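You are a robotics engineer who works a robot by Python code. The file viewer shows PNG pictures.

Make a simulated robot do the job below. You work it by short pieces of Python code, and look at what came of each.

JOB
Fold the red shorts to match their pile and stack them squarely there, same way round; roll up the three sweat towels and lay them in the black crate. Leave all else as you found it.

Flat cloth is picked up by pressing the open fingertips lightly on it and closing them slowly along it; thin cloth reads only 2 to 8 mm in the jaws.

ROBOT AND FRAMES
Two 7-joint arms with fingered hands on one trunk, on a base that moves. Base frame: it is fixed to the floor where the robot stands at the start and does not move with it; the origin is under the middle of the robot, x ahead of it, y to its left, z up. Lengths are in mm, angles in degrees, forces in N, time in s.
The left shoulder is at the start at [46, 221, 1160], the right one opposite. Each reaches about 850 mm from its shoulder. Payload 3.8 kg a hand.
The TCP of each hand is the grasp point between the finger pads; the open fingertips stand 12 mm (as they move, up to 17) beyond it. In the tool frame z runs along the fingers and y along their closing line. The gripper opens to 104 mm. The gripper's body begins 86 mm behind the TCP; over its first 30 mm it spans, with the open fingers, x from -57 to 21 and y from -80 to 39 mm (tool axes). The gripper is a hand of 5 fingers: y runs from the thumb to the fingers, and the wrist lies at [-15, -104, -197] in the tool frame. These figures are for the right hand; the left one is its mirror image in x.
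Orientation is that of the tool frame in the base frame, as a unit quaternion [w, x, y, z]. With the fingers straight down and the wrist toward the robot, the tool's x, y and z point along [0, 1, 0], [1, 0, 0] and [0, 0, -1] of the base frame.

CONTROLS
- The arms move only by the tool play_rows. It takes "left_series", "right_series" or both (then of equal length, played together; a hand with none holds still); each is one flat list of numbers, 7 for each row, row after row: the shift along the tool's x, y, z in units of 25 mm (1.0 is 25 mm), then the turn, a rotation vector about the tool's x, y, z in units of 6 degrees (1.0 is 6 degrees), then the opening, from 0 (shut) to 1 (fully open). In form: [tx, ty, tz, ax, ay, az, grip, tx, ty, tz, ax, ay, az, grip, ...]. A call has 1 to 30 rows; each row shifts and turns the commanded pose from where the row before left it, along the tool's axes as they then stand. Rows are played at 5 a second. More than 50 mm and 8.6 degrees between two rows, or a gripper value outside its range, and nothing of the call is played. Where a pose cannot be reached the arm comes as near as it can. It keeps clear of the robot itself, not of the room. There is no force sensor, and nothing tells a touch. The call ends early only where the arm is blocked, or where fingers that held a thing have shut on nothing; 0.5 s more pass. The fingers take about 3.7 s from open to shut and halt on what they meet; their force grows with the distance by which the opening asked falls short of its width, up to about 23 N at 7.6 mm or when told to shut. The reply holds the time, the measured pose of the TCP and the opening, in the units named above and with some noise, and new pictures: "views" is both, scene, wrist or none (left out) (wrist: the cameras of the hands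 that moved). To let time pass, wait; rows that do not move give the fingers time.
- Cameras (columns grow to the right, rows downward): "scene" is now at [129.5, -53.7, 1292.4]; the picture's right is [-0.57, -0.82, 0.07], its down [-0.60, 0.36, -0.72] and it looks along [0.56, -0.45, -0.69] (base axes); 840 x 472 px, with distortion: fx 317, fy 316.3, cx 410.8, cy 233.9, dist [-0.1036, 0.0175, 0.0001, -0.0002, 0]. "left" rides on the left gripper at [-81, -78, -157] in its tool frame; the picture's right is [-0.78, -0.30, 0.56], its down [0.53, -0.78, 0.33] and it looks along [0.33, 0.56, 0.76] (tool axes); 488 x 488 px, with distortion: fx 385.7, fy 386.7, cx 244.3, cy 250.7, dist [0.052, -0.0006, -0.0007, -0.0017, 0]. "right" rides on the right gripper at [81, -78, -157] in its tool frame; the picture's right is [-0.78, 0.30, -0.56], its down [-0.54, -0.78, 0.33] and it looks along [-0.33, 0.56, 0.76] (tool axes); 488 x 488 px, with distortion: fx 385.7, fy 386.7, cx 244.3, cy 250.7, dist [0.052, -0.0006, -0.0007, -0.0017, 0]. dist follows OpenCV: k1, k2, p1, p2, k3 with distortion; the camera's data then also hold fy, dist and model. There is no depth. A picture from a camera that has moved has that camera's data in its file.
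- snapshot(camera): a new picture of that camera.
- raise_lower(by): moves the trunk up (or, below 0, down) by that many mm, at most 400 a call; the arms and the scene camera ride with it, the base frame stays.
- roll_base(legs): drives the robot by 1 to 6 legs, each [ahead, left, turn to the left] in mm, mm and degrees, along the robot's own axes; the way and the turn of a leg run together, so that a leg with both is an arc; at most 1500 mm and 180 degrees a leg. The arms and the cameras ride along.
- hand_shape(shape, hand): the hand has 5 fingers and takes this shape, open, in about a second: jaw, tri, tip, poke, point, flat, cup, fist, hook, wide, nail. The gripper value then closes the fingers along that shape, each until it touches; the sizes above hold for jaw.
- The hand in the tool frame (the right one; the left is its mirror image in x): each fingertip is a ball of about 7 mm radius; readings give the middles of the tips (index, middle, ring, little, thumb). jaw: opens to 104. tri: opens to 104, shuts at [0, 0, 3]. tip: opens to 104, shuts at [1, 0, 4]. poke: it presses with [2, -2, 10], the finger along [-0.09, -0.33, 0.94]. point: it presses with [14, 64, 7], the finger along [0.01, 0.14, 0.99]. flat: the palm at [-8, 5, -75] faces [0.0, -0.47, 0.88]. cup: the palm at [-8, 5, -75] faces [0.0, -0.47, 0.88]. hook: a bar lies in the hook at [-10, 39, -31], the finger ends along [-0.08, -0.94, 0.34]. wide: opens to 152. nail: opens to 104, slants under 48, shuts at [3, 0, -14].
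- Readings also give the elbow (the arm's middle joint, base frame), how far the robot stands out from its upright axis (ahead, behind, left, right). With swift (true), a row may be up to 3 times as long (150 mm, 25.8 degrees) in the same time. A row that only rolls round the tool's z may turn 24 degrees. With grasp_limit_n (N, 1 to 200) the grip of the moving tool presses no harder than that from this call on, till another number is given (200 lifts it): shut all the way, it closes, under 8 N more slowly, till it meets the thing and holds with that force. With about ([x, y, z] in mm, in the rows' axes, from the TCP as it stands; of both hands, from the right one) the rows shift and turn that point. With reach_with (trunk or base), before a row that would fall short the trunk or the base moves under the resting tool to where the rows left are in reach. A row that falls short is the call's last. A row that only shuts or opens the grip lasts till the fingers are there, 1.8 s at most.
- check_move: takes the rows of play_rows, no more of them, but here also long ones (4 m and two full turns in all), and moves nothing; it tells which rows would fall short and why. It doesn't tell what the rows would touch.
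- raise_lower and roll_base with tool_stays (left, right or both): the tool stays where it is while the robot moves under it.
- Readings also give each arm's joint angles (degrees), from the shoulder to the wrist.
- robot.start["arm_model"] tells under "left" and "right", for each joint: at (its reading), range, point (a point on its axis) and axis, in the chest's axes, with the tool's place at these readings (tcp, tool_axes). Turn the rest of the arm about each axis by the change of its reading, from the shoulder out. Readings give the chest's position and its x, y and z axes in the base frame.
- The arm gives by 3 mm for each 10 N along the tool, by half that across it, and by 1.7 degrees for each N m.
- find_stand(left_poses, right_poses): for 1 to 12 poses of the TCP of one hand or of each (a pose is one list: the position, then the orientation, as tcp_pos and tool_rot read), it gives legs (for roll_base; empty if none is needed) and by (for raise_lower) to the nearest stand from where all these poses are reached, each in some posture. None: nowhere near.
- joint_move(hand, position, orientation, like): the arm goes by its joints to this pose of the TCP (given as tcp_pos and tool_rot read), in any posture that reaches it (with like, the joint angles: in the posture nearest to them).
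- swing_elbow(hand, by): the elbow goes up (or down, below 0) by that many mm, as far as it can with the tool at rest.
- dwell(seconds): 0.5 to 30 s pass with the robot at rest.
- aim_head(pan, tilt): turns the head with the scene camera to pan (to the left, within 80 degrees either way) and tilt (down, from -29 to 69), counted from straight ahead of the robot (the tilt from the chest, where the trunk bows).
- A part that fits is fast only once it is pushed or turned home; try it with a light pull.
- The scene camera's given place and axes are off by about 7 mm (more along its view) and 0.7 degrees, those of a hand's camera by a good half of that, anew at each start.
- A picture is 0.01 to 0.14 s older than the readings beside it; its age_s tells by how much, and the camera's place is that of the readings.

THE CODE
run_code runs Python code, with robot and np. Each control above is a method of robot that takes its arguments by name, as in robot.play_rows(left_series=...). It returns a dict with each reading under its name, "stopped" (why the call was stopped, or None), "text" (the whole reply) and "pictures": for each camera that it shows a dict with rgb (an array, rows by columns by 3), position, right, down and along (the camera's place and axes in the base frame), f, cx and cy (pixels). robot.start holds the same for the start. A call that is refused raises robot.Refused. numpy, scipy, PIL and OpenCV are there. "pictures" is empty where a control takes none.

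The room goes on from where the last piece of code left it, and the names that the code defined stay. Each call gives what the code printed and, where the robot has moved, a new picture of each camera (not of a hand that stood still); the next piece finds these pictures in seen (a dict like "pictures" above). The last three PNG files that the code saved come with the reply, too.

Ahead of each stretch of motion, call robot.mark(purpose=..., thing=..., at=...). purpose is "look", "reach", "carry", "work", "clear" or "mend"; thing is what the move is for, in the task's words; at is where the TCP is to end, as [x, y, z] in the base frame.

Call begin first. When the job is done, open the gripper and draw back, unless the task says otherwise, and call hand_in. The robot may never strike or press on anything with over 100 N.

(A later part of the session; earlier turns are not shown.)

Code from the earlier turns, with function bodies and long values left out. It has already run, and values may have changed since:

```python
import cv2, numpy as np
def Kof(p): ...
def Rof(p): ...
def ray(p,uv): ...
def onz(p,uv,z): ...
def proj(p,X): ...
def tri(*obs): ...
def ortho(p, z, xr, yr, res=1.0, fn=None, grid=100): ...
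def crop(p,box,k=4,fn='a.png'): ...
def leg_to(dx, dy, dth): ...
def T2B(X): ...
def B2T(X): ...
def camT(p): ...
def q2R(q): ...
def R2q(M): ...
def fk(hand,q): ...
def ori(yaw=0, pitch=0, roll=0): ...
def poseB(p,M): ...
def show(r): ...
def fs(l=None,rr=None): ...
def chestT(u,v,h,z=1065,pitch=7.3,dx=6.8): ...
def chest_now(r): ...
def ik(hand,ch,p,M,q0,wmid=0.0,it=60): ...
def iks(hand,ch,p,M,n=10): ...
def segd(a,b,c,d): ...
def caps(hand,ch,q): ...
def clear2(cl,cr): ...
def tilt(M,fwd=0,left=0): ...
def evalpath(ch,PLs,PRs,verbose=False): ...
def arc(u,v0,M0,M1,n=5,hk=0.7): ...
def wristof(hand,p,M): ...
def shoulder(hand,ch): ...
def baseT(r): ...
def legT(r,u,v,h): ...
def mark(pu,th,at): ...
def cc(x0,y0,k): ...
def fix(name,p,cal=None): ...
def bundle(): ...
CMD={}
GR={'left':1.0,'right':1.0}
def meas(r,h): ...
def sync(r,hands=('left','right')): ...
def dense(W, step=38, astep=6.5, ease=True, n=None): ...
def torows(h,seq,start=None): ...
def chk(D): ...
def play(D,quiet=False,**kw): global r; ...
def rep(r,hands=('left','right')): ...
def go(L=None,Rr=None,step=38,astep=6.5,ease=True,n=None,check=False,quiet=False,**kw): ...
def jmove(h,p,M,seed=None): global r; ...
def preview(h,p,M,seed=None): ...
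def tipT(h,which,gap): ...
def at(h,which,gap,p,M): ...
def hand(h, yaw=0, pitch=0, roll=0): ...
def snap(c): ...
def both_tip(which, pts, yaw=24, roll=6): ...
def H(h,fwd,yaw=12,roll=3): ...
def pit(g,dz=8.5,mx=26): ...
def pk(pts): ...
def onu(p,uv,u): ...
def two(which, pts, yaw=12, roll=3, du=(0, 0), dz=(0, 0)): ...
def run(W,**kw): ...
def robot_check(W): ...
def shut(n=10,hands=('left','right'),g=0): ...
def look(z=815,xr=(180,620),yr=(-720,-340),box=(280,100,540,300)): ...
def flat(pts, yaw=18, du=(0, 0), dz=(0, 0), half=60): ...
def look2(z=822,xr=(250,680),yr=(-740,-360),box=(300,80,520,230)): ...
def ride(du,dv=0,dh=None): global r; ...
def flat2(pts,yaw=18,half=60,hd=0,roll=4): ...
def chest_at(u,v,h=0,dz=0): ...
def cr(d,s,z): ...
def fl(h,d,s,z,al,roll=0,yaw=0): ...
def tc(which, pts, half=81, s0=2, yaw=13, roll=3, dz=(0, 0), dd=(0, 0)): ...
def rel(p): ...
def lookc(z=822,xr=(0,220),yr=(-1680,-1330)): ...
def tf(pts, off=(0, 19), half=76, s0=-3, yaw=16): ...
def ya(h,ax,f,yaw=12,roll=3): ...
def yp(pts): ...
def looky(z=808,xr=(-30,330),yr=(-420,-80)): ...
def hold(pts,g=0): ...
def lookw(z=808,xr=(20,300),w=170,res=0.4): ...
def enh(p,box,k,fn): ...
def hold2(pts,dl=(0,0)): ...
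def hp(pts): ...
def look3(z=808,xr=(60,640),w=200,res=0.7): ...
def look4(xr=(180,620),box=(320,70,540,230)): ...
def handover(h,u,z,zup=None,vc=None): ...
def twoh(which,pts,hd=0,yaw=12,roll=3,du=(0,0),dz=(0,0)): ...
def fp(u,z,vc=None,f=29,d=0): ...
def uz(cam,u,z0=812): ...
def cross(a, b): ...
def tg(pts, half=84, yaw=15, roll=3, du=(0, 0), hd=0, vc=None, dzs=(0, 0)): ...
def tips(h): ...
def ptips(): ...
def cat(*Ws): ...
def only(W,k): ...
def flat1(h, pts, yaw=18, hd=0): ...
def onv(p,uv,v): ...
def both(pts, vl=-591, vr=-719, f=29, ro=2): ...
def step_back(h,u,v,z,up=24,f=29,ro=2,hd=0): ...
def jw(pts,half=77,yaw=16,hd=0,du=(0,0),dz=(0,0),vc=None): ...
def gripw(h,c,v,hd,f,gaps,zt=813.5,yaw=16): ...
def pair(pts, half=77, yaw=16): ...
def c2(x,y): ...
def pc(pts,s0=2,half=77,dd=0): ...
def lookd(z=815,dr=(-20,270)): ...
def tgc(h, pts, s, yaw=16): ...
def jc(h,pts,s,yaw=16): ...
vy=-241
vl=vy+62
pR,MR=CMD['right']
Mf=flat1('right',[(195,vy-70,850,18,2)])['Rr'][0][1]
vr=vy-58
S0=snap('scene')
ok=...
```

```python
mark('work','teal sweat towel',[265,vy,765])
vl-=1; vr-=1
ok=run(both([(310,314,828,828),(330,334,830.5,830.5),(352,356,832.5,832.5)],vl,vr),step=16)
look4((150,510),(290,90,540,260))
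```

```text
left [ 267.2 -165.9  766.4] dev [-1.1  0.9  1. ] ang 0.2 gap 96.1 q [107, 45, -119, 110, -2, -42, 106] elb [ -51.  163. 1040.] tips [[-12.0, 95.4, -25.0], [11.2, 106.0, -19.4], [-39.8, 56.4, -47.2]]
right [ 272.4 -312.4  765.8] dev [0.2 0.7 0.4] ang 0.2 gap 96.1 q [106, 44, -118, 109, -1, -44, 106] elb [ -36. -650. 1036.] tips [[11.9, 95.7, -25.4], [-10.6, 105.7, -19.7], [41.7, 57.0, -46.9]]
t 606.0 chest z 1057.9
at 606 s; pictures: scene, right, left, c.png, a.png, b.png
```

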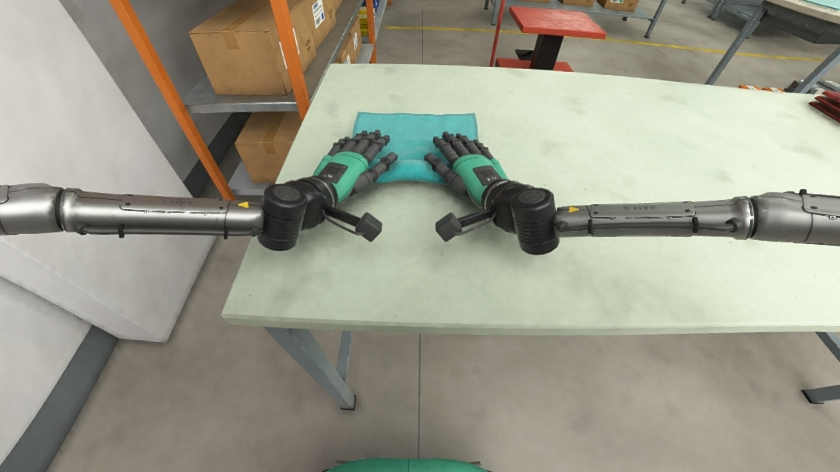

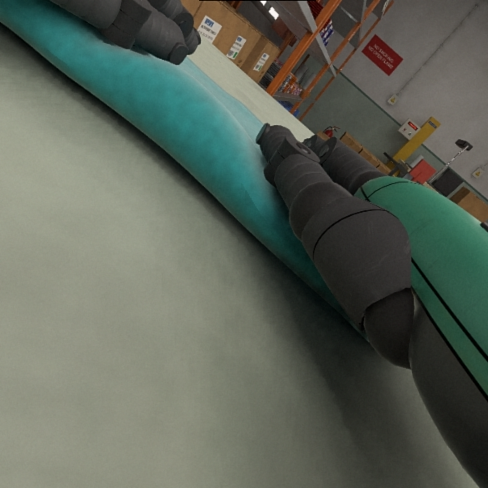

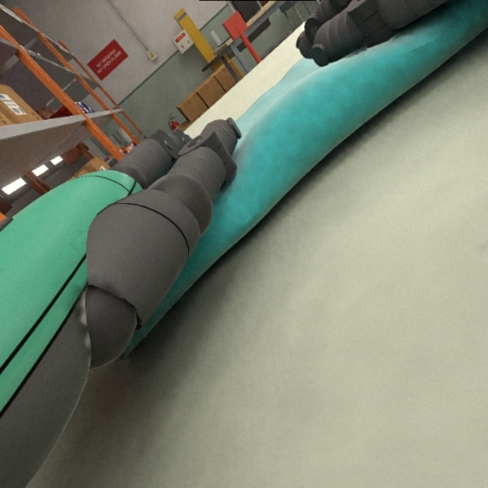

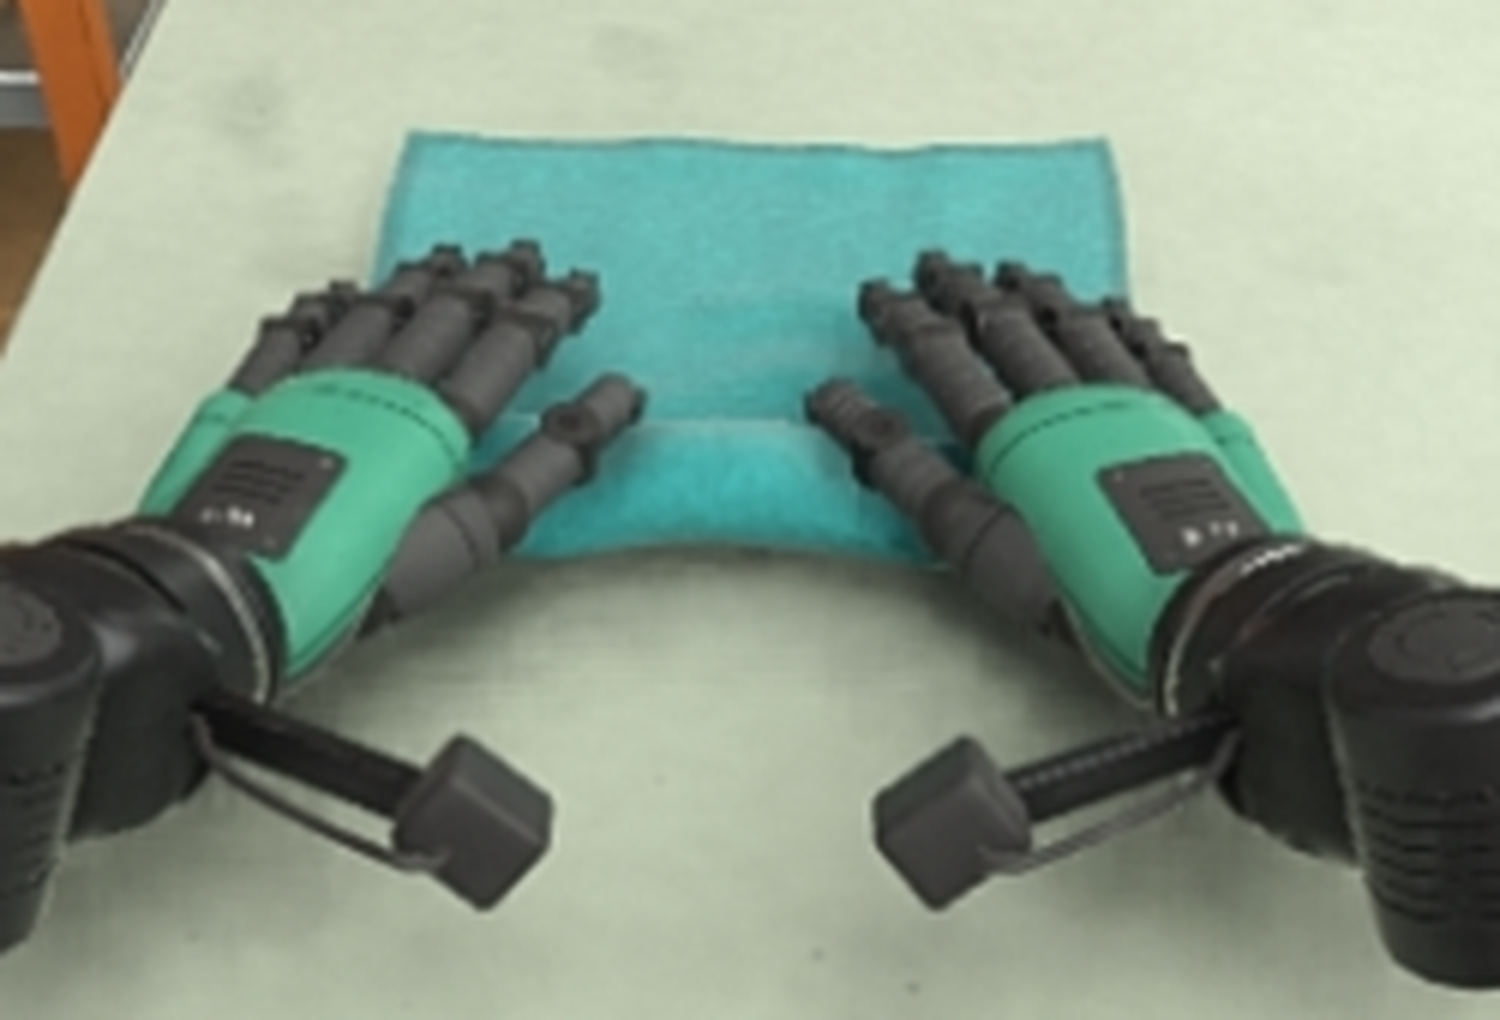

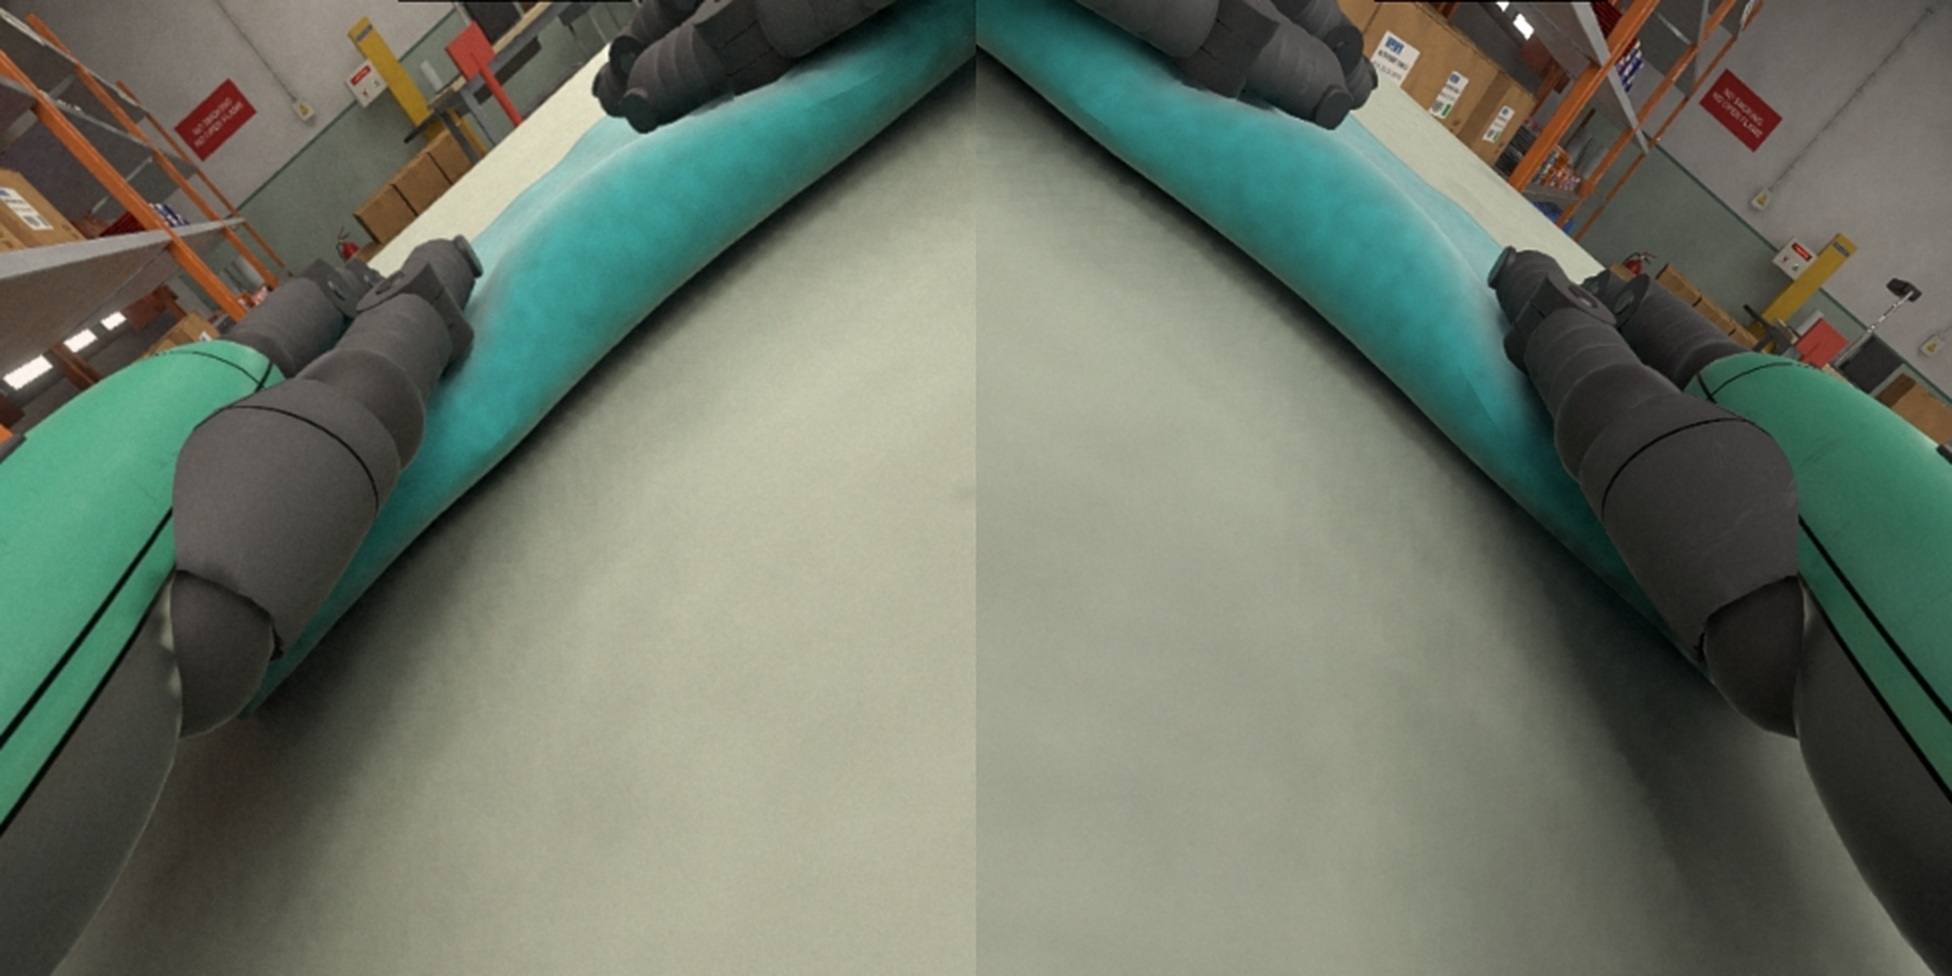

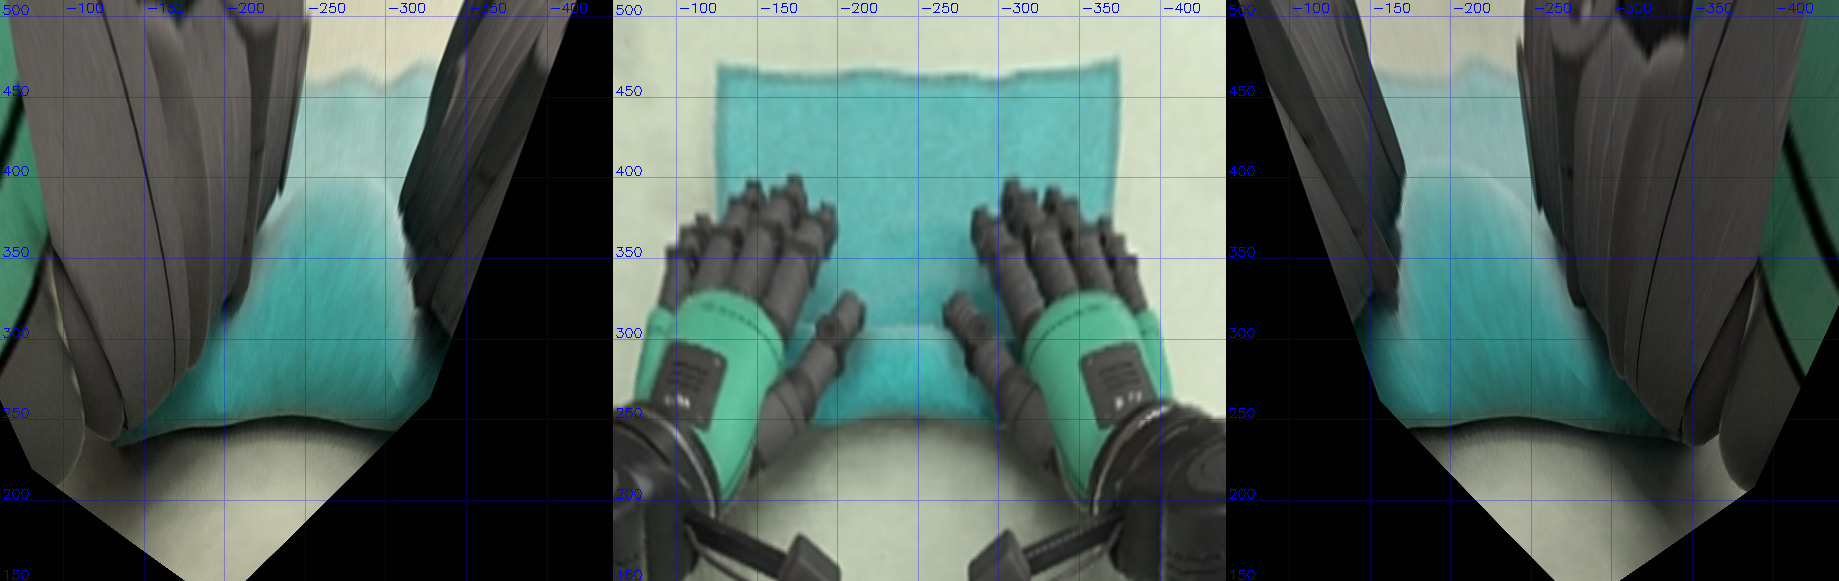

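```python
mark('work','teal sweat towel',[205,vy,762])
step_back('left',286,vl,828.5,up=26)
S0=snap('scene')
step_back('right',286,vr,828.5,up=26)
look4((150,510),(290,90,540,260)); crop(S0,(290,90,540,260),5,'a.png')
```

```text
at 609 s; pictures: scene, right, left, c.png, b.png, a.png
```

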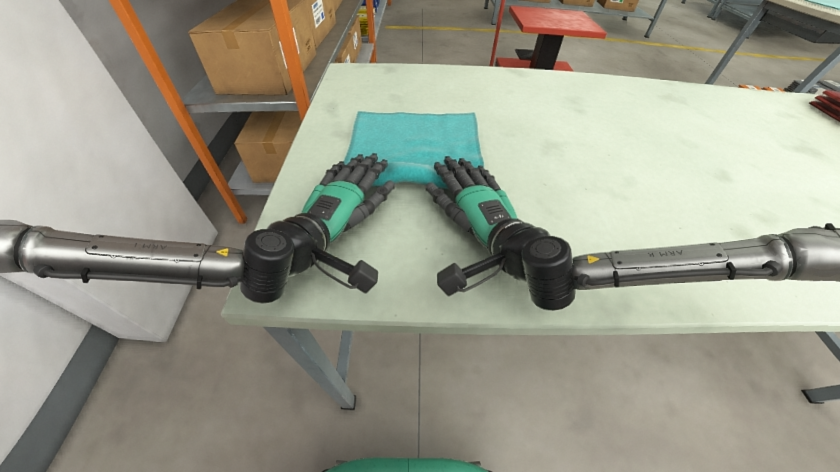

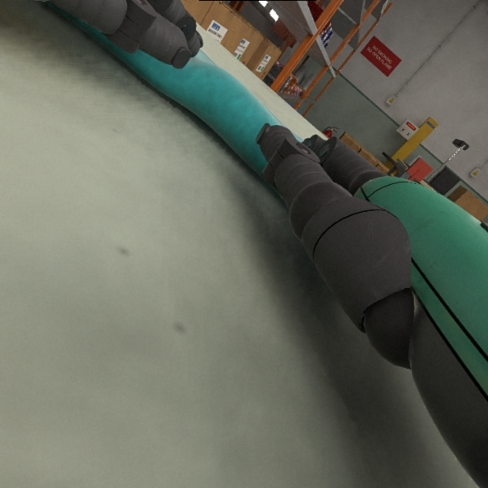

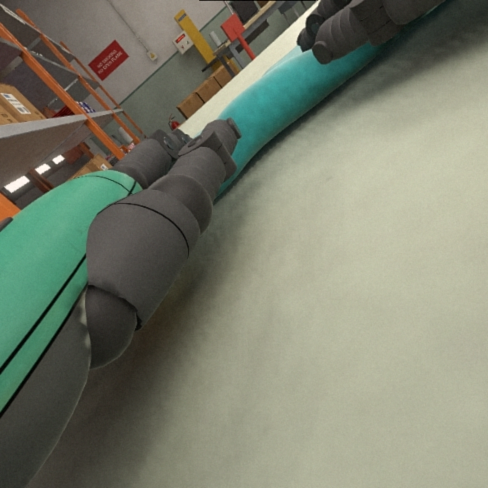

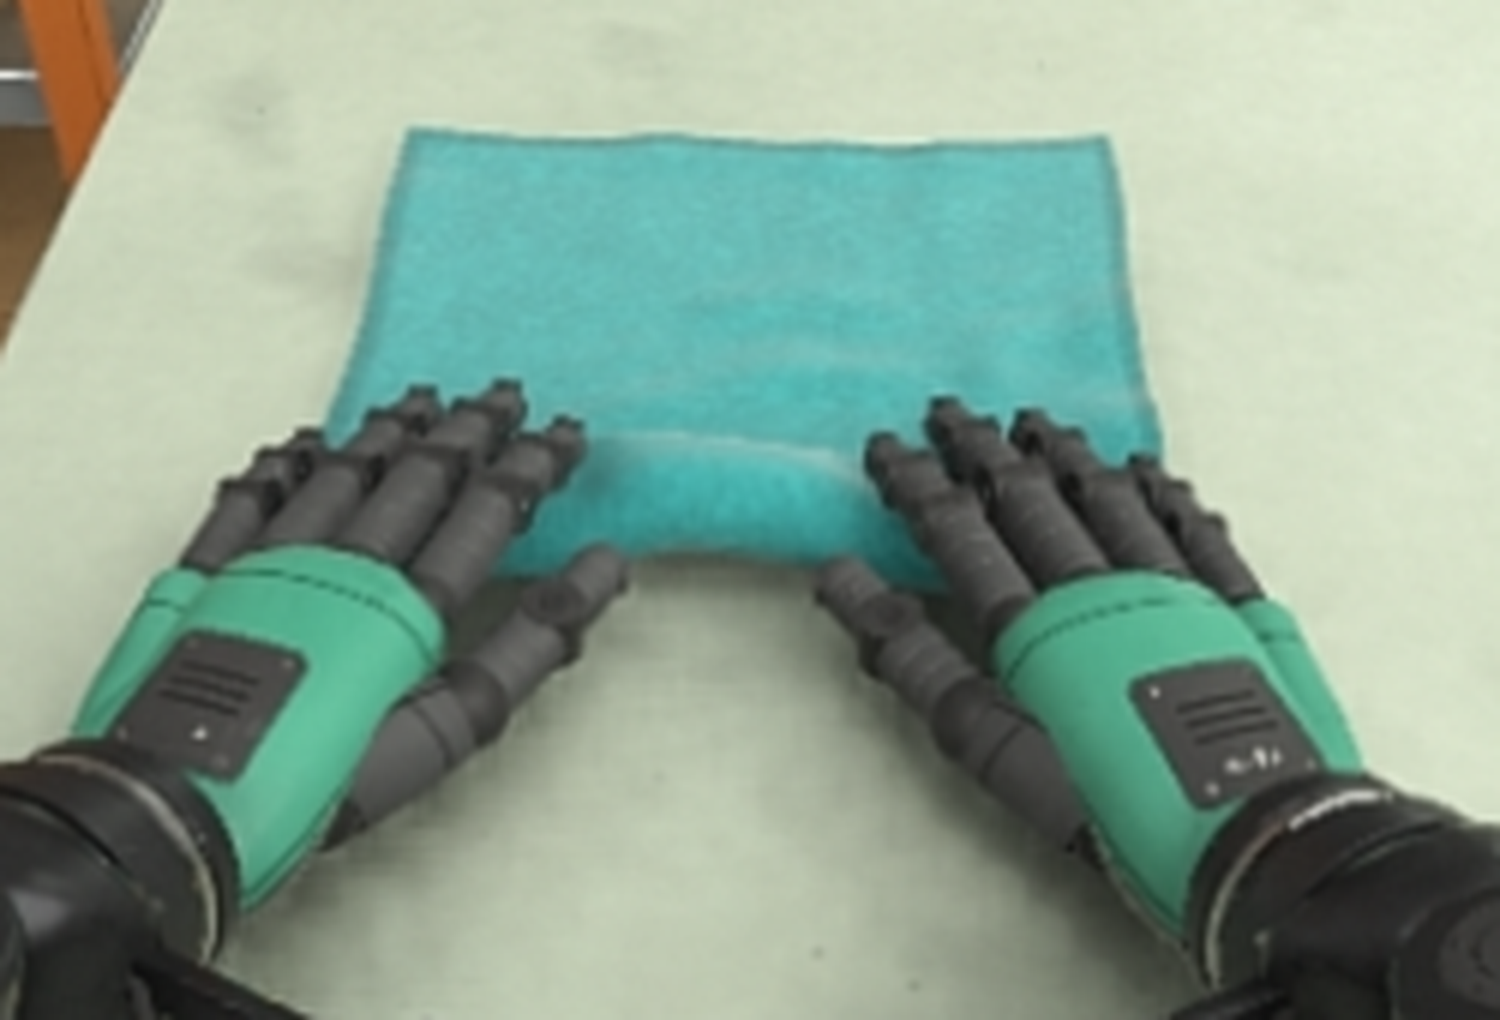

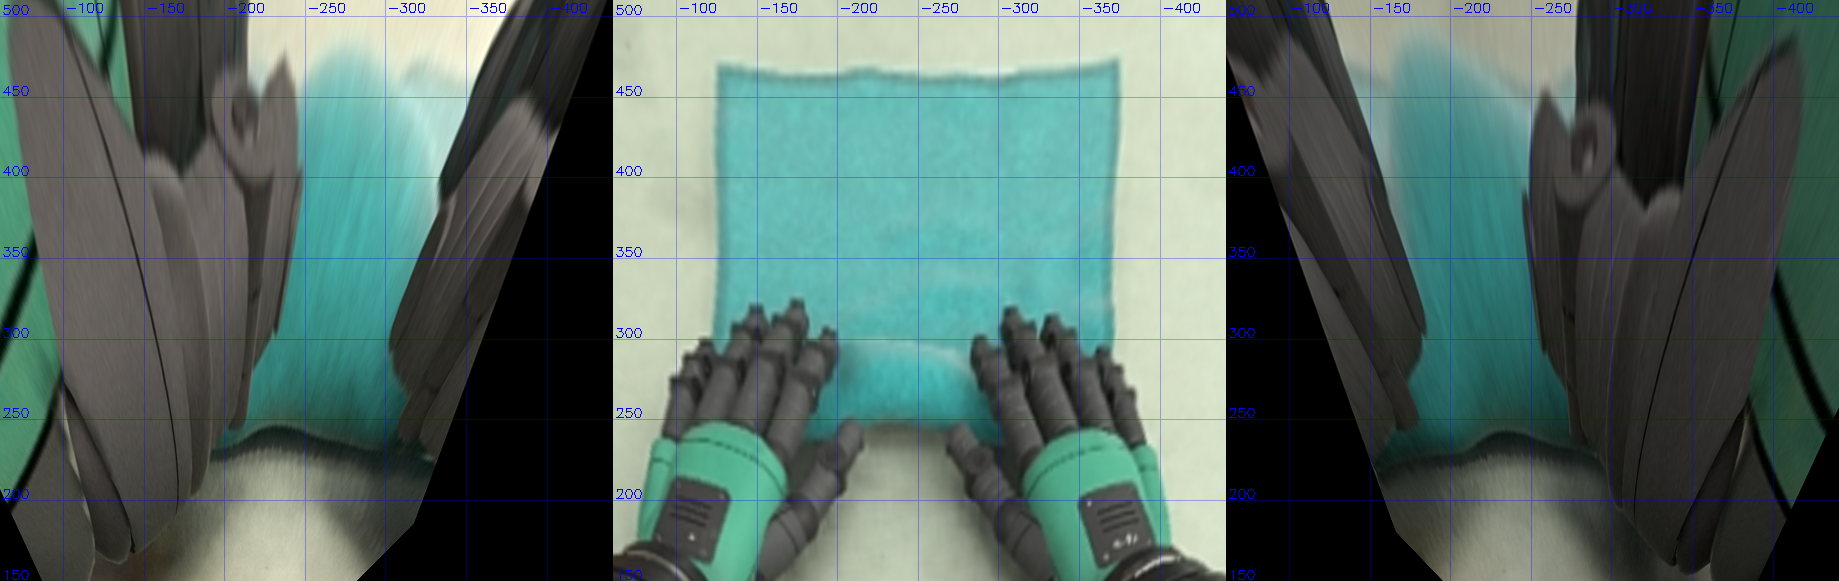

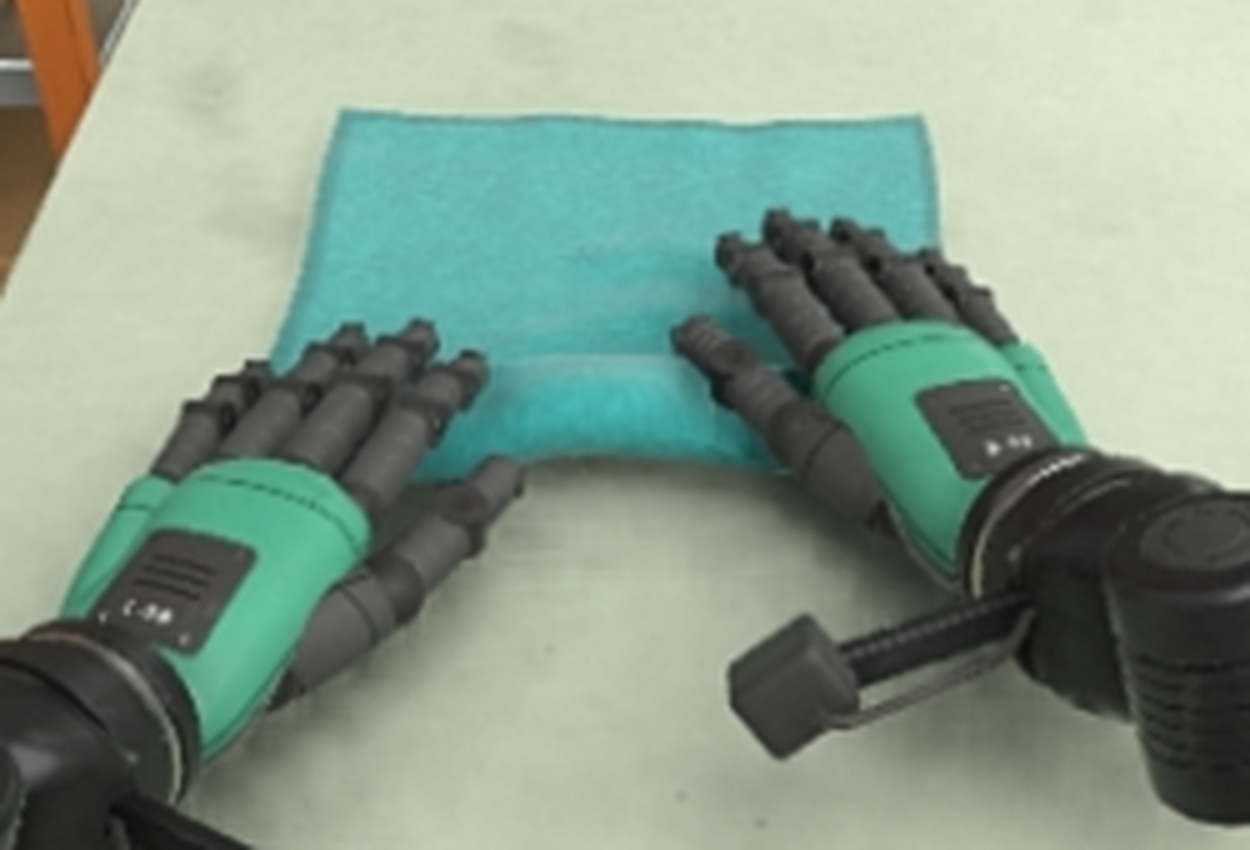

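```python
mark('work','teal sweat towel',[292,vy,765])
vl-=1; vr-=1
ok=run(both([(305,306,828.5,828.5),(335,337,830,830),(360,362,831,831),(378,380,832,832)],vl,vr),step=16)
look4((190,550),(290,80,540,250))
```

```text
left [ 293.  -166.9  765.1] dev [-1.3  0.9  0.2] ang 0.3 gap 96.1 q [107, 42, -119, 104, -1, -39, 107] elb [ -41.  153. 1040.] tips [[-12.0, 95.4, -25.0], [11.2, 106.0, -19.4], [-39.8, 56.4, -47.2]]
right [ 296.2 -313.9  766.1] dev [-0.   0.3  1.2] ang 0.0 gap 96.1 q [107, 41, -119, 104, 0, -41, 106] elb [ -29. -640. 1039.] tips [[11.9, 95.7, -25.4], [-10.6, 105.7, -19.7], [41.5, 56.1, -47.3]]
t 611.1 chest z 1057.2
at 611 s; pictures: scene, right, left, c.png, a.png, b.png
```

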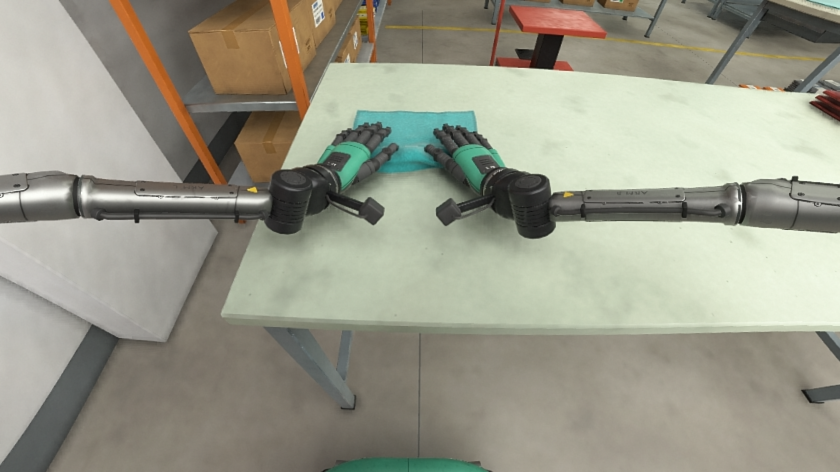

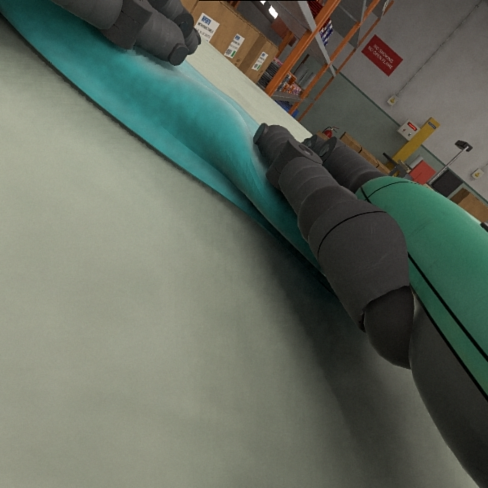

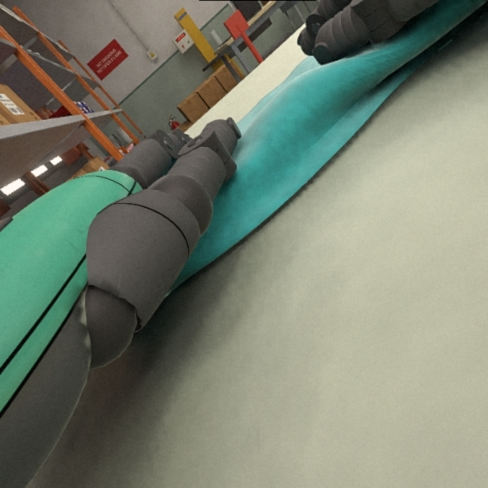

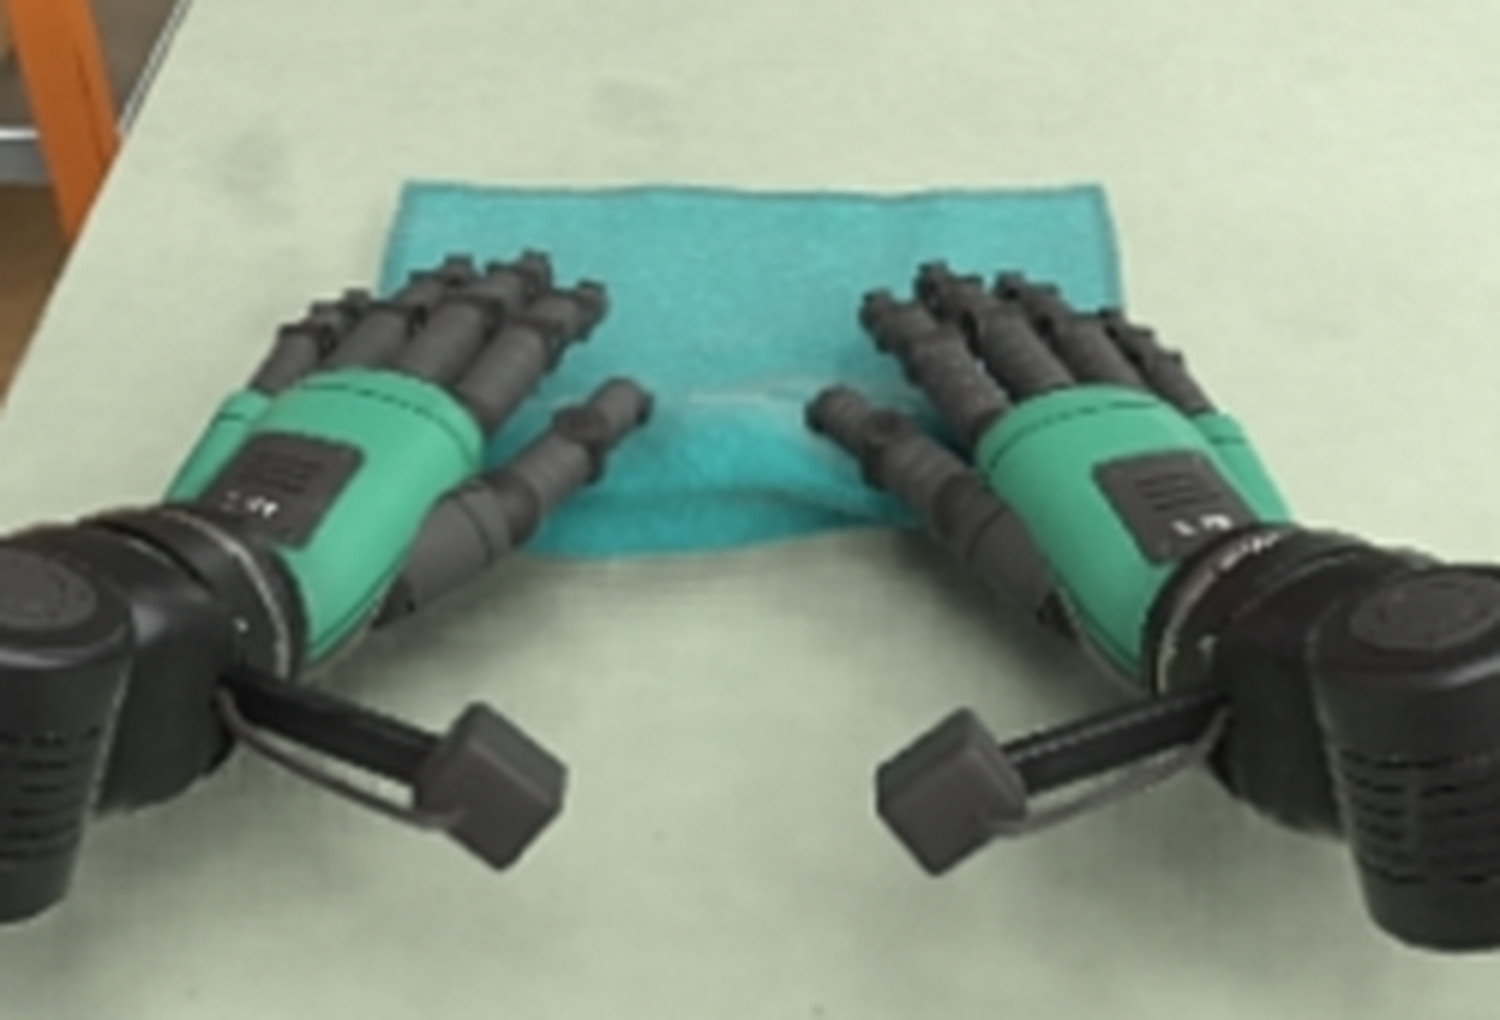

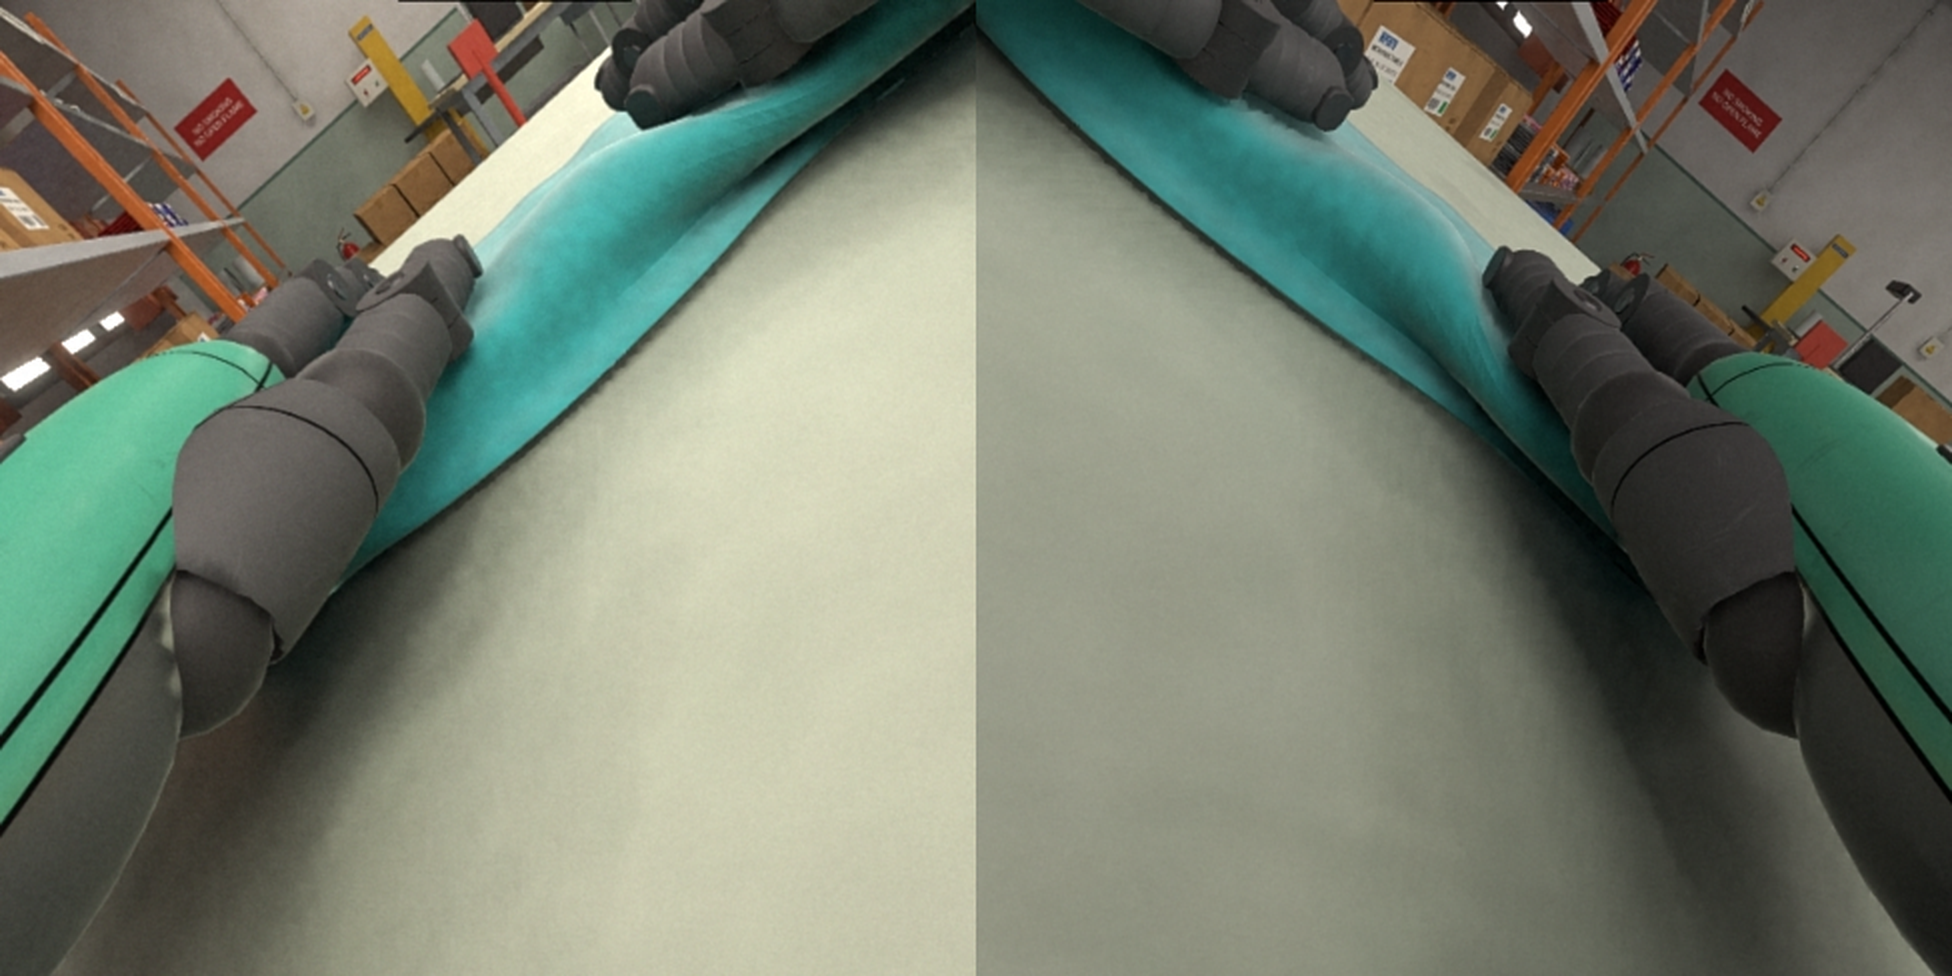

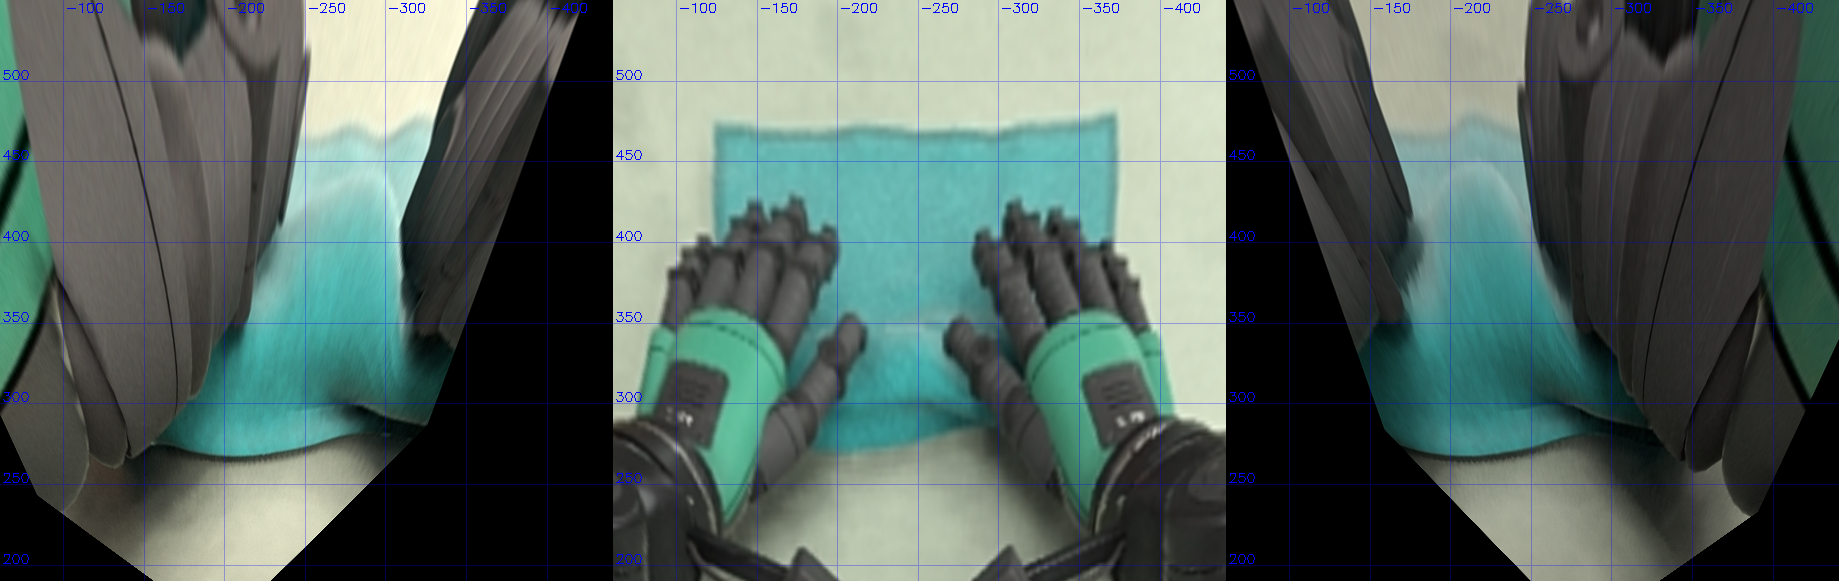

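```python
Lp=snap('left'); Rp=snap('right'); S_=snap('scene')
crop(Lp,(150,0,488,310),4.5,'a.png'); crop(Rp,(0,0,338,310),4.5,'b.png'); crop(S_,(360,125,460,185),14,'c.png')
```

```text
Traceback (most recent call last):
  File "code206", line 2, in <module>
    crop(Lp,(150,0,488,310),4.5,'a.png'); crop(Rp,(0,0,338,310),4.5,'b.png'); crop(S_,(360,125,460,185),14,'c.png')
    ~~~~^^^^^^^^^^^^^^^^^^^^^^^^^^^^^^^^
  File "code2", line 51, in crop
    im=Image.fromarray(p['rgb']).crop(box); im=im.resize((im.width*k,im.height*k),Image.LANCZOS); im.save(fn)
                                               ~~~~~~~~~^^^^^^^^^^^^^^^^^^^^^^^^^^^^^^^^^^^^^^^^
TypeError: 'float' object cannot be interpreted as an integer
at 611 s; pictures: none, as the robot has not moved
```

```python
crop(Lp,(150,0,488,310),4,'a.png'); crop(Rp,(0,0,338,310),4,'b.png'); crop(S_,(360,125,460,185),14,'c.png')
```

```text
at 611 s; pictures: a.png, b.png, c.png
```

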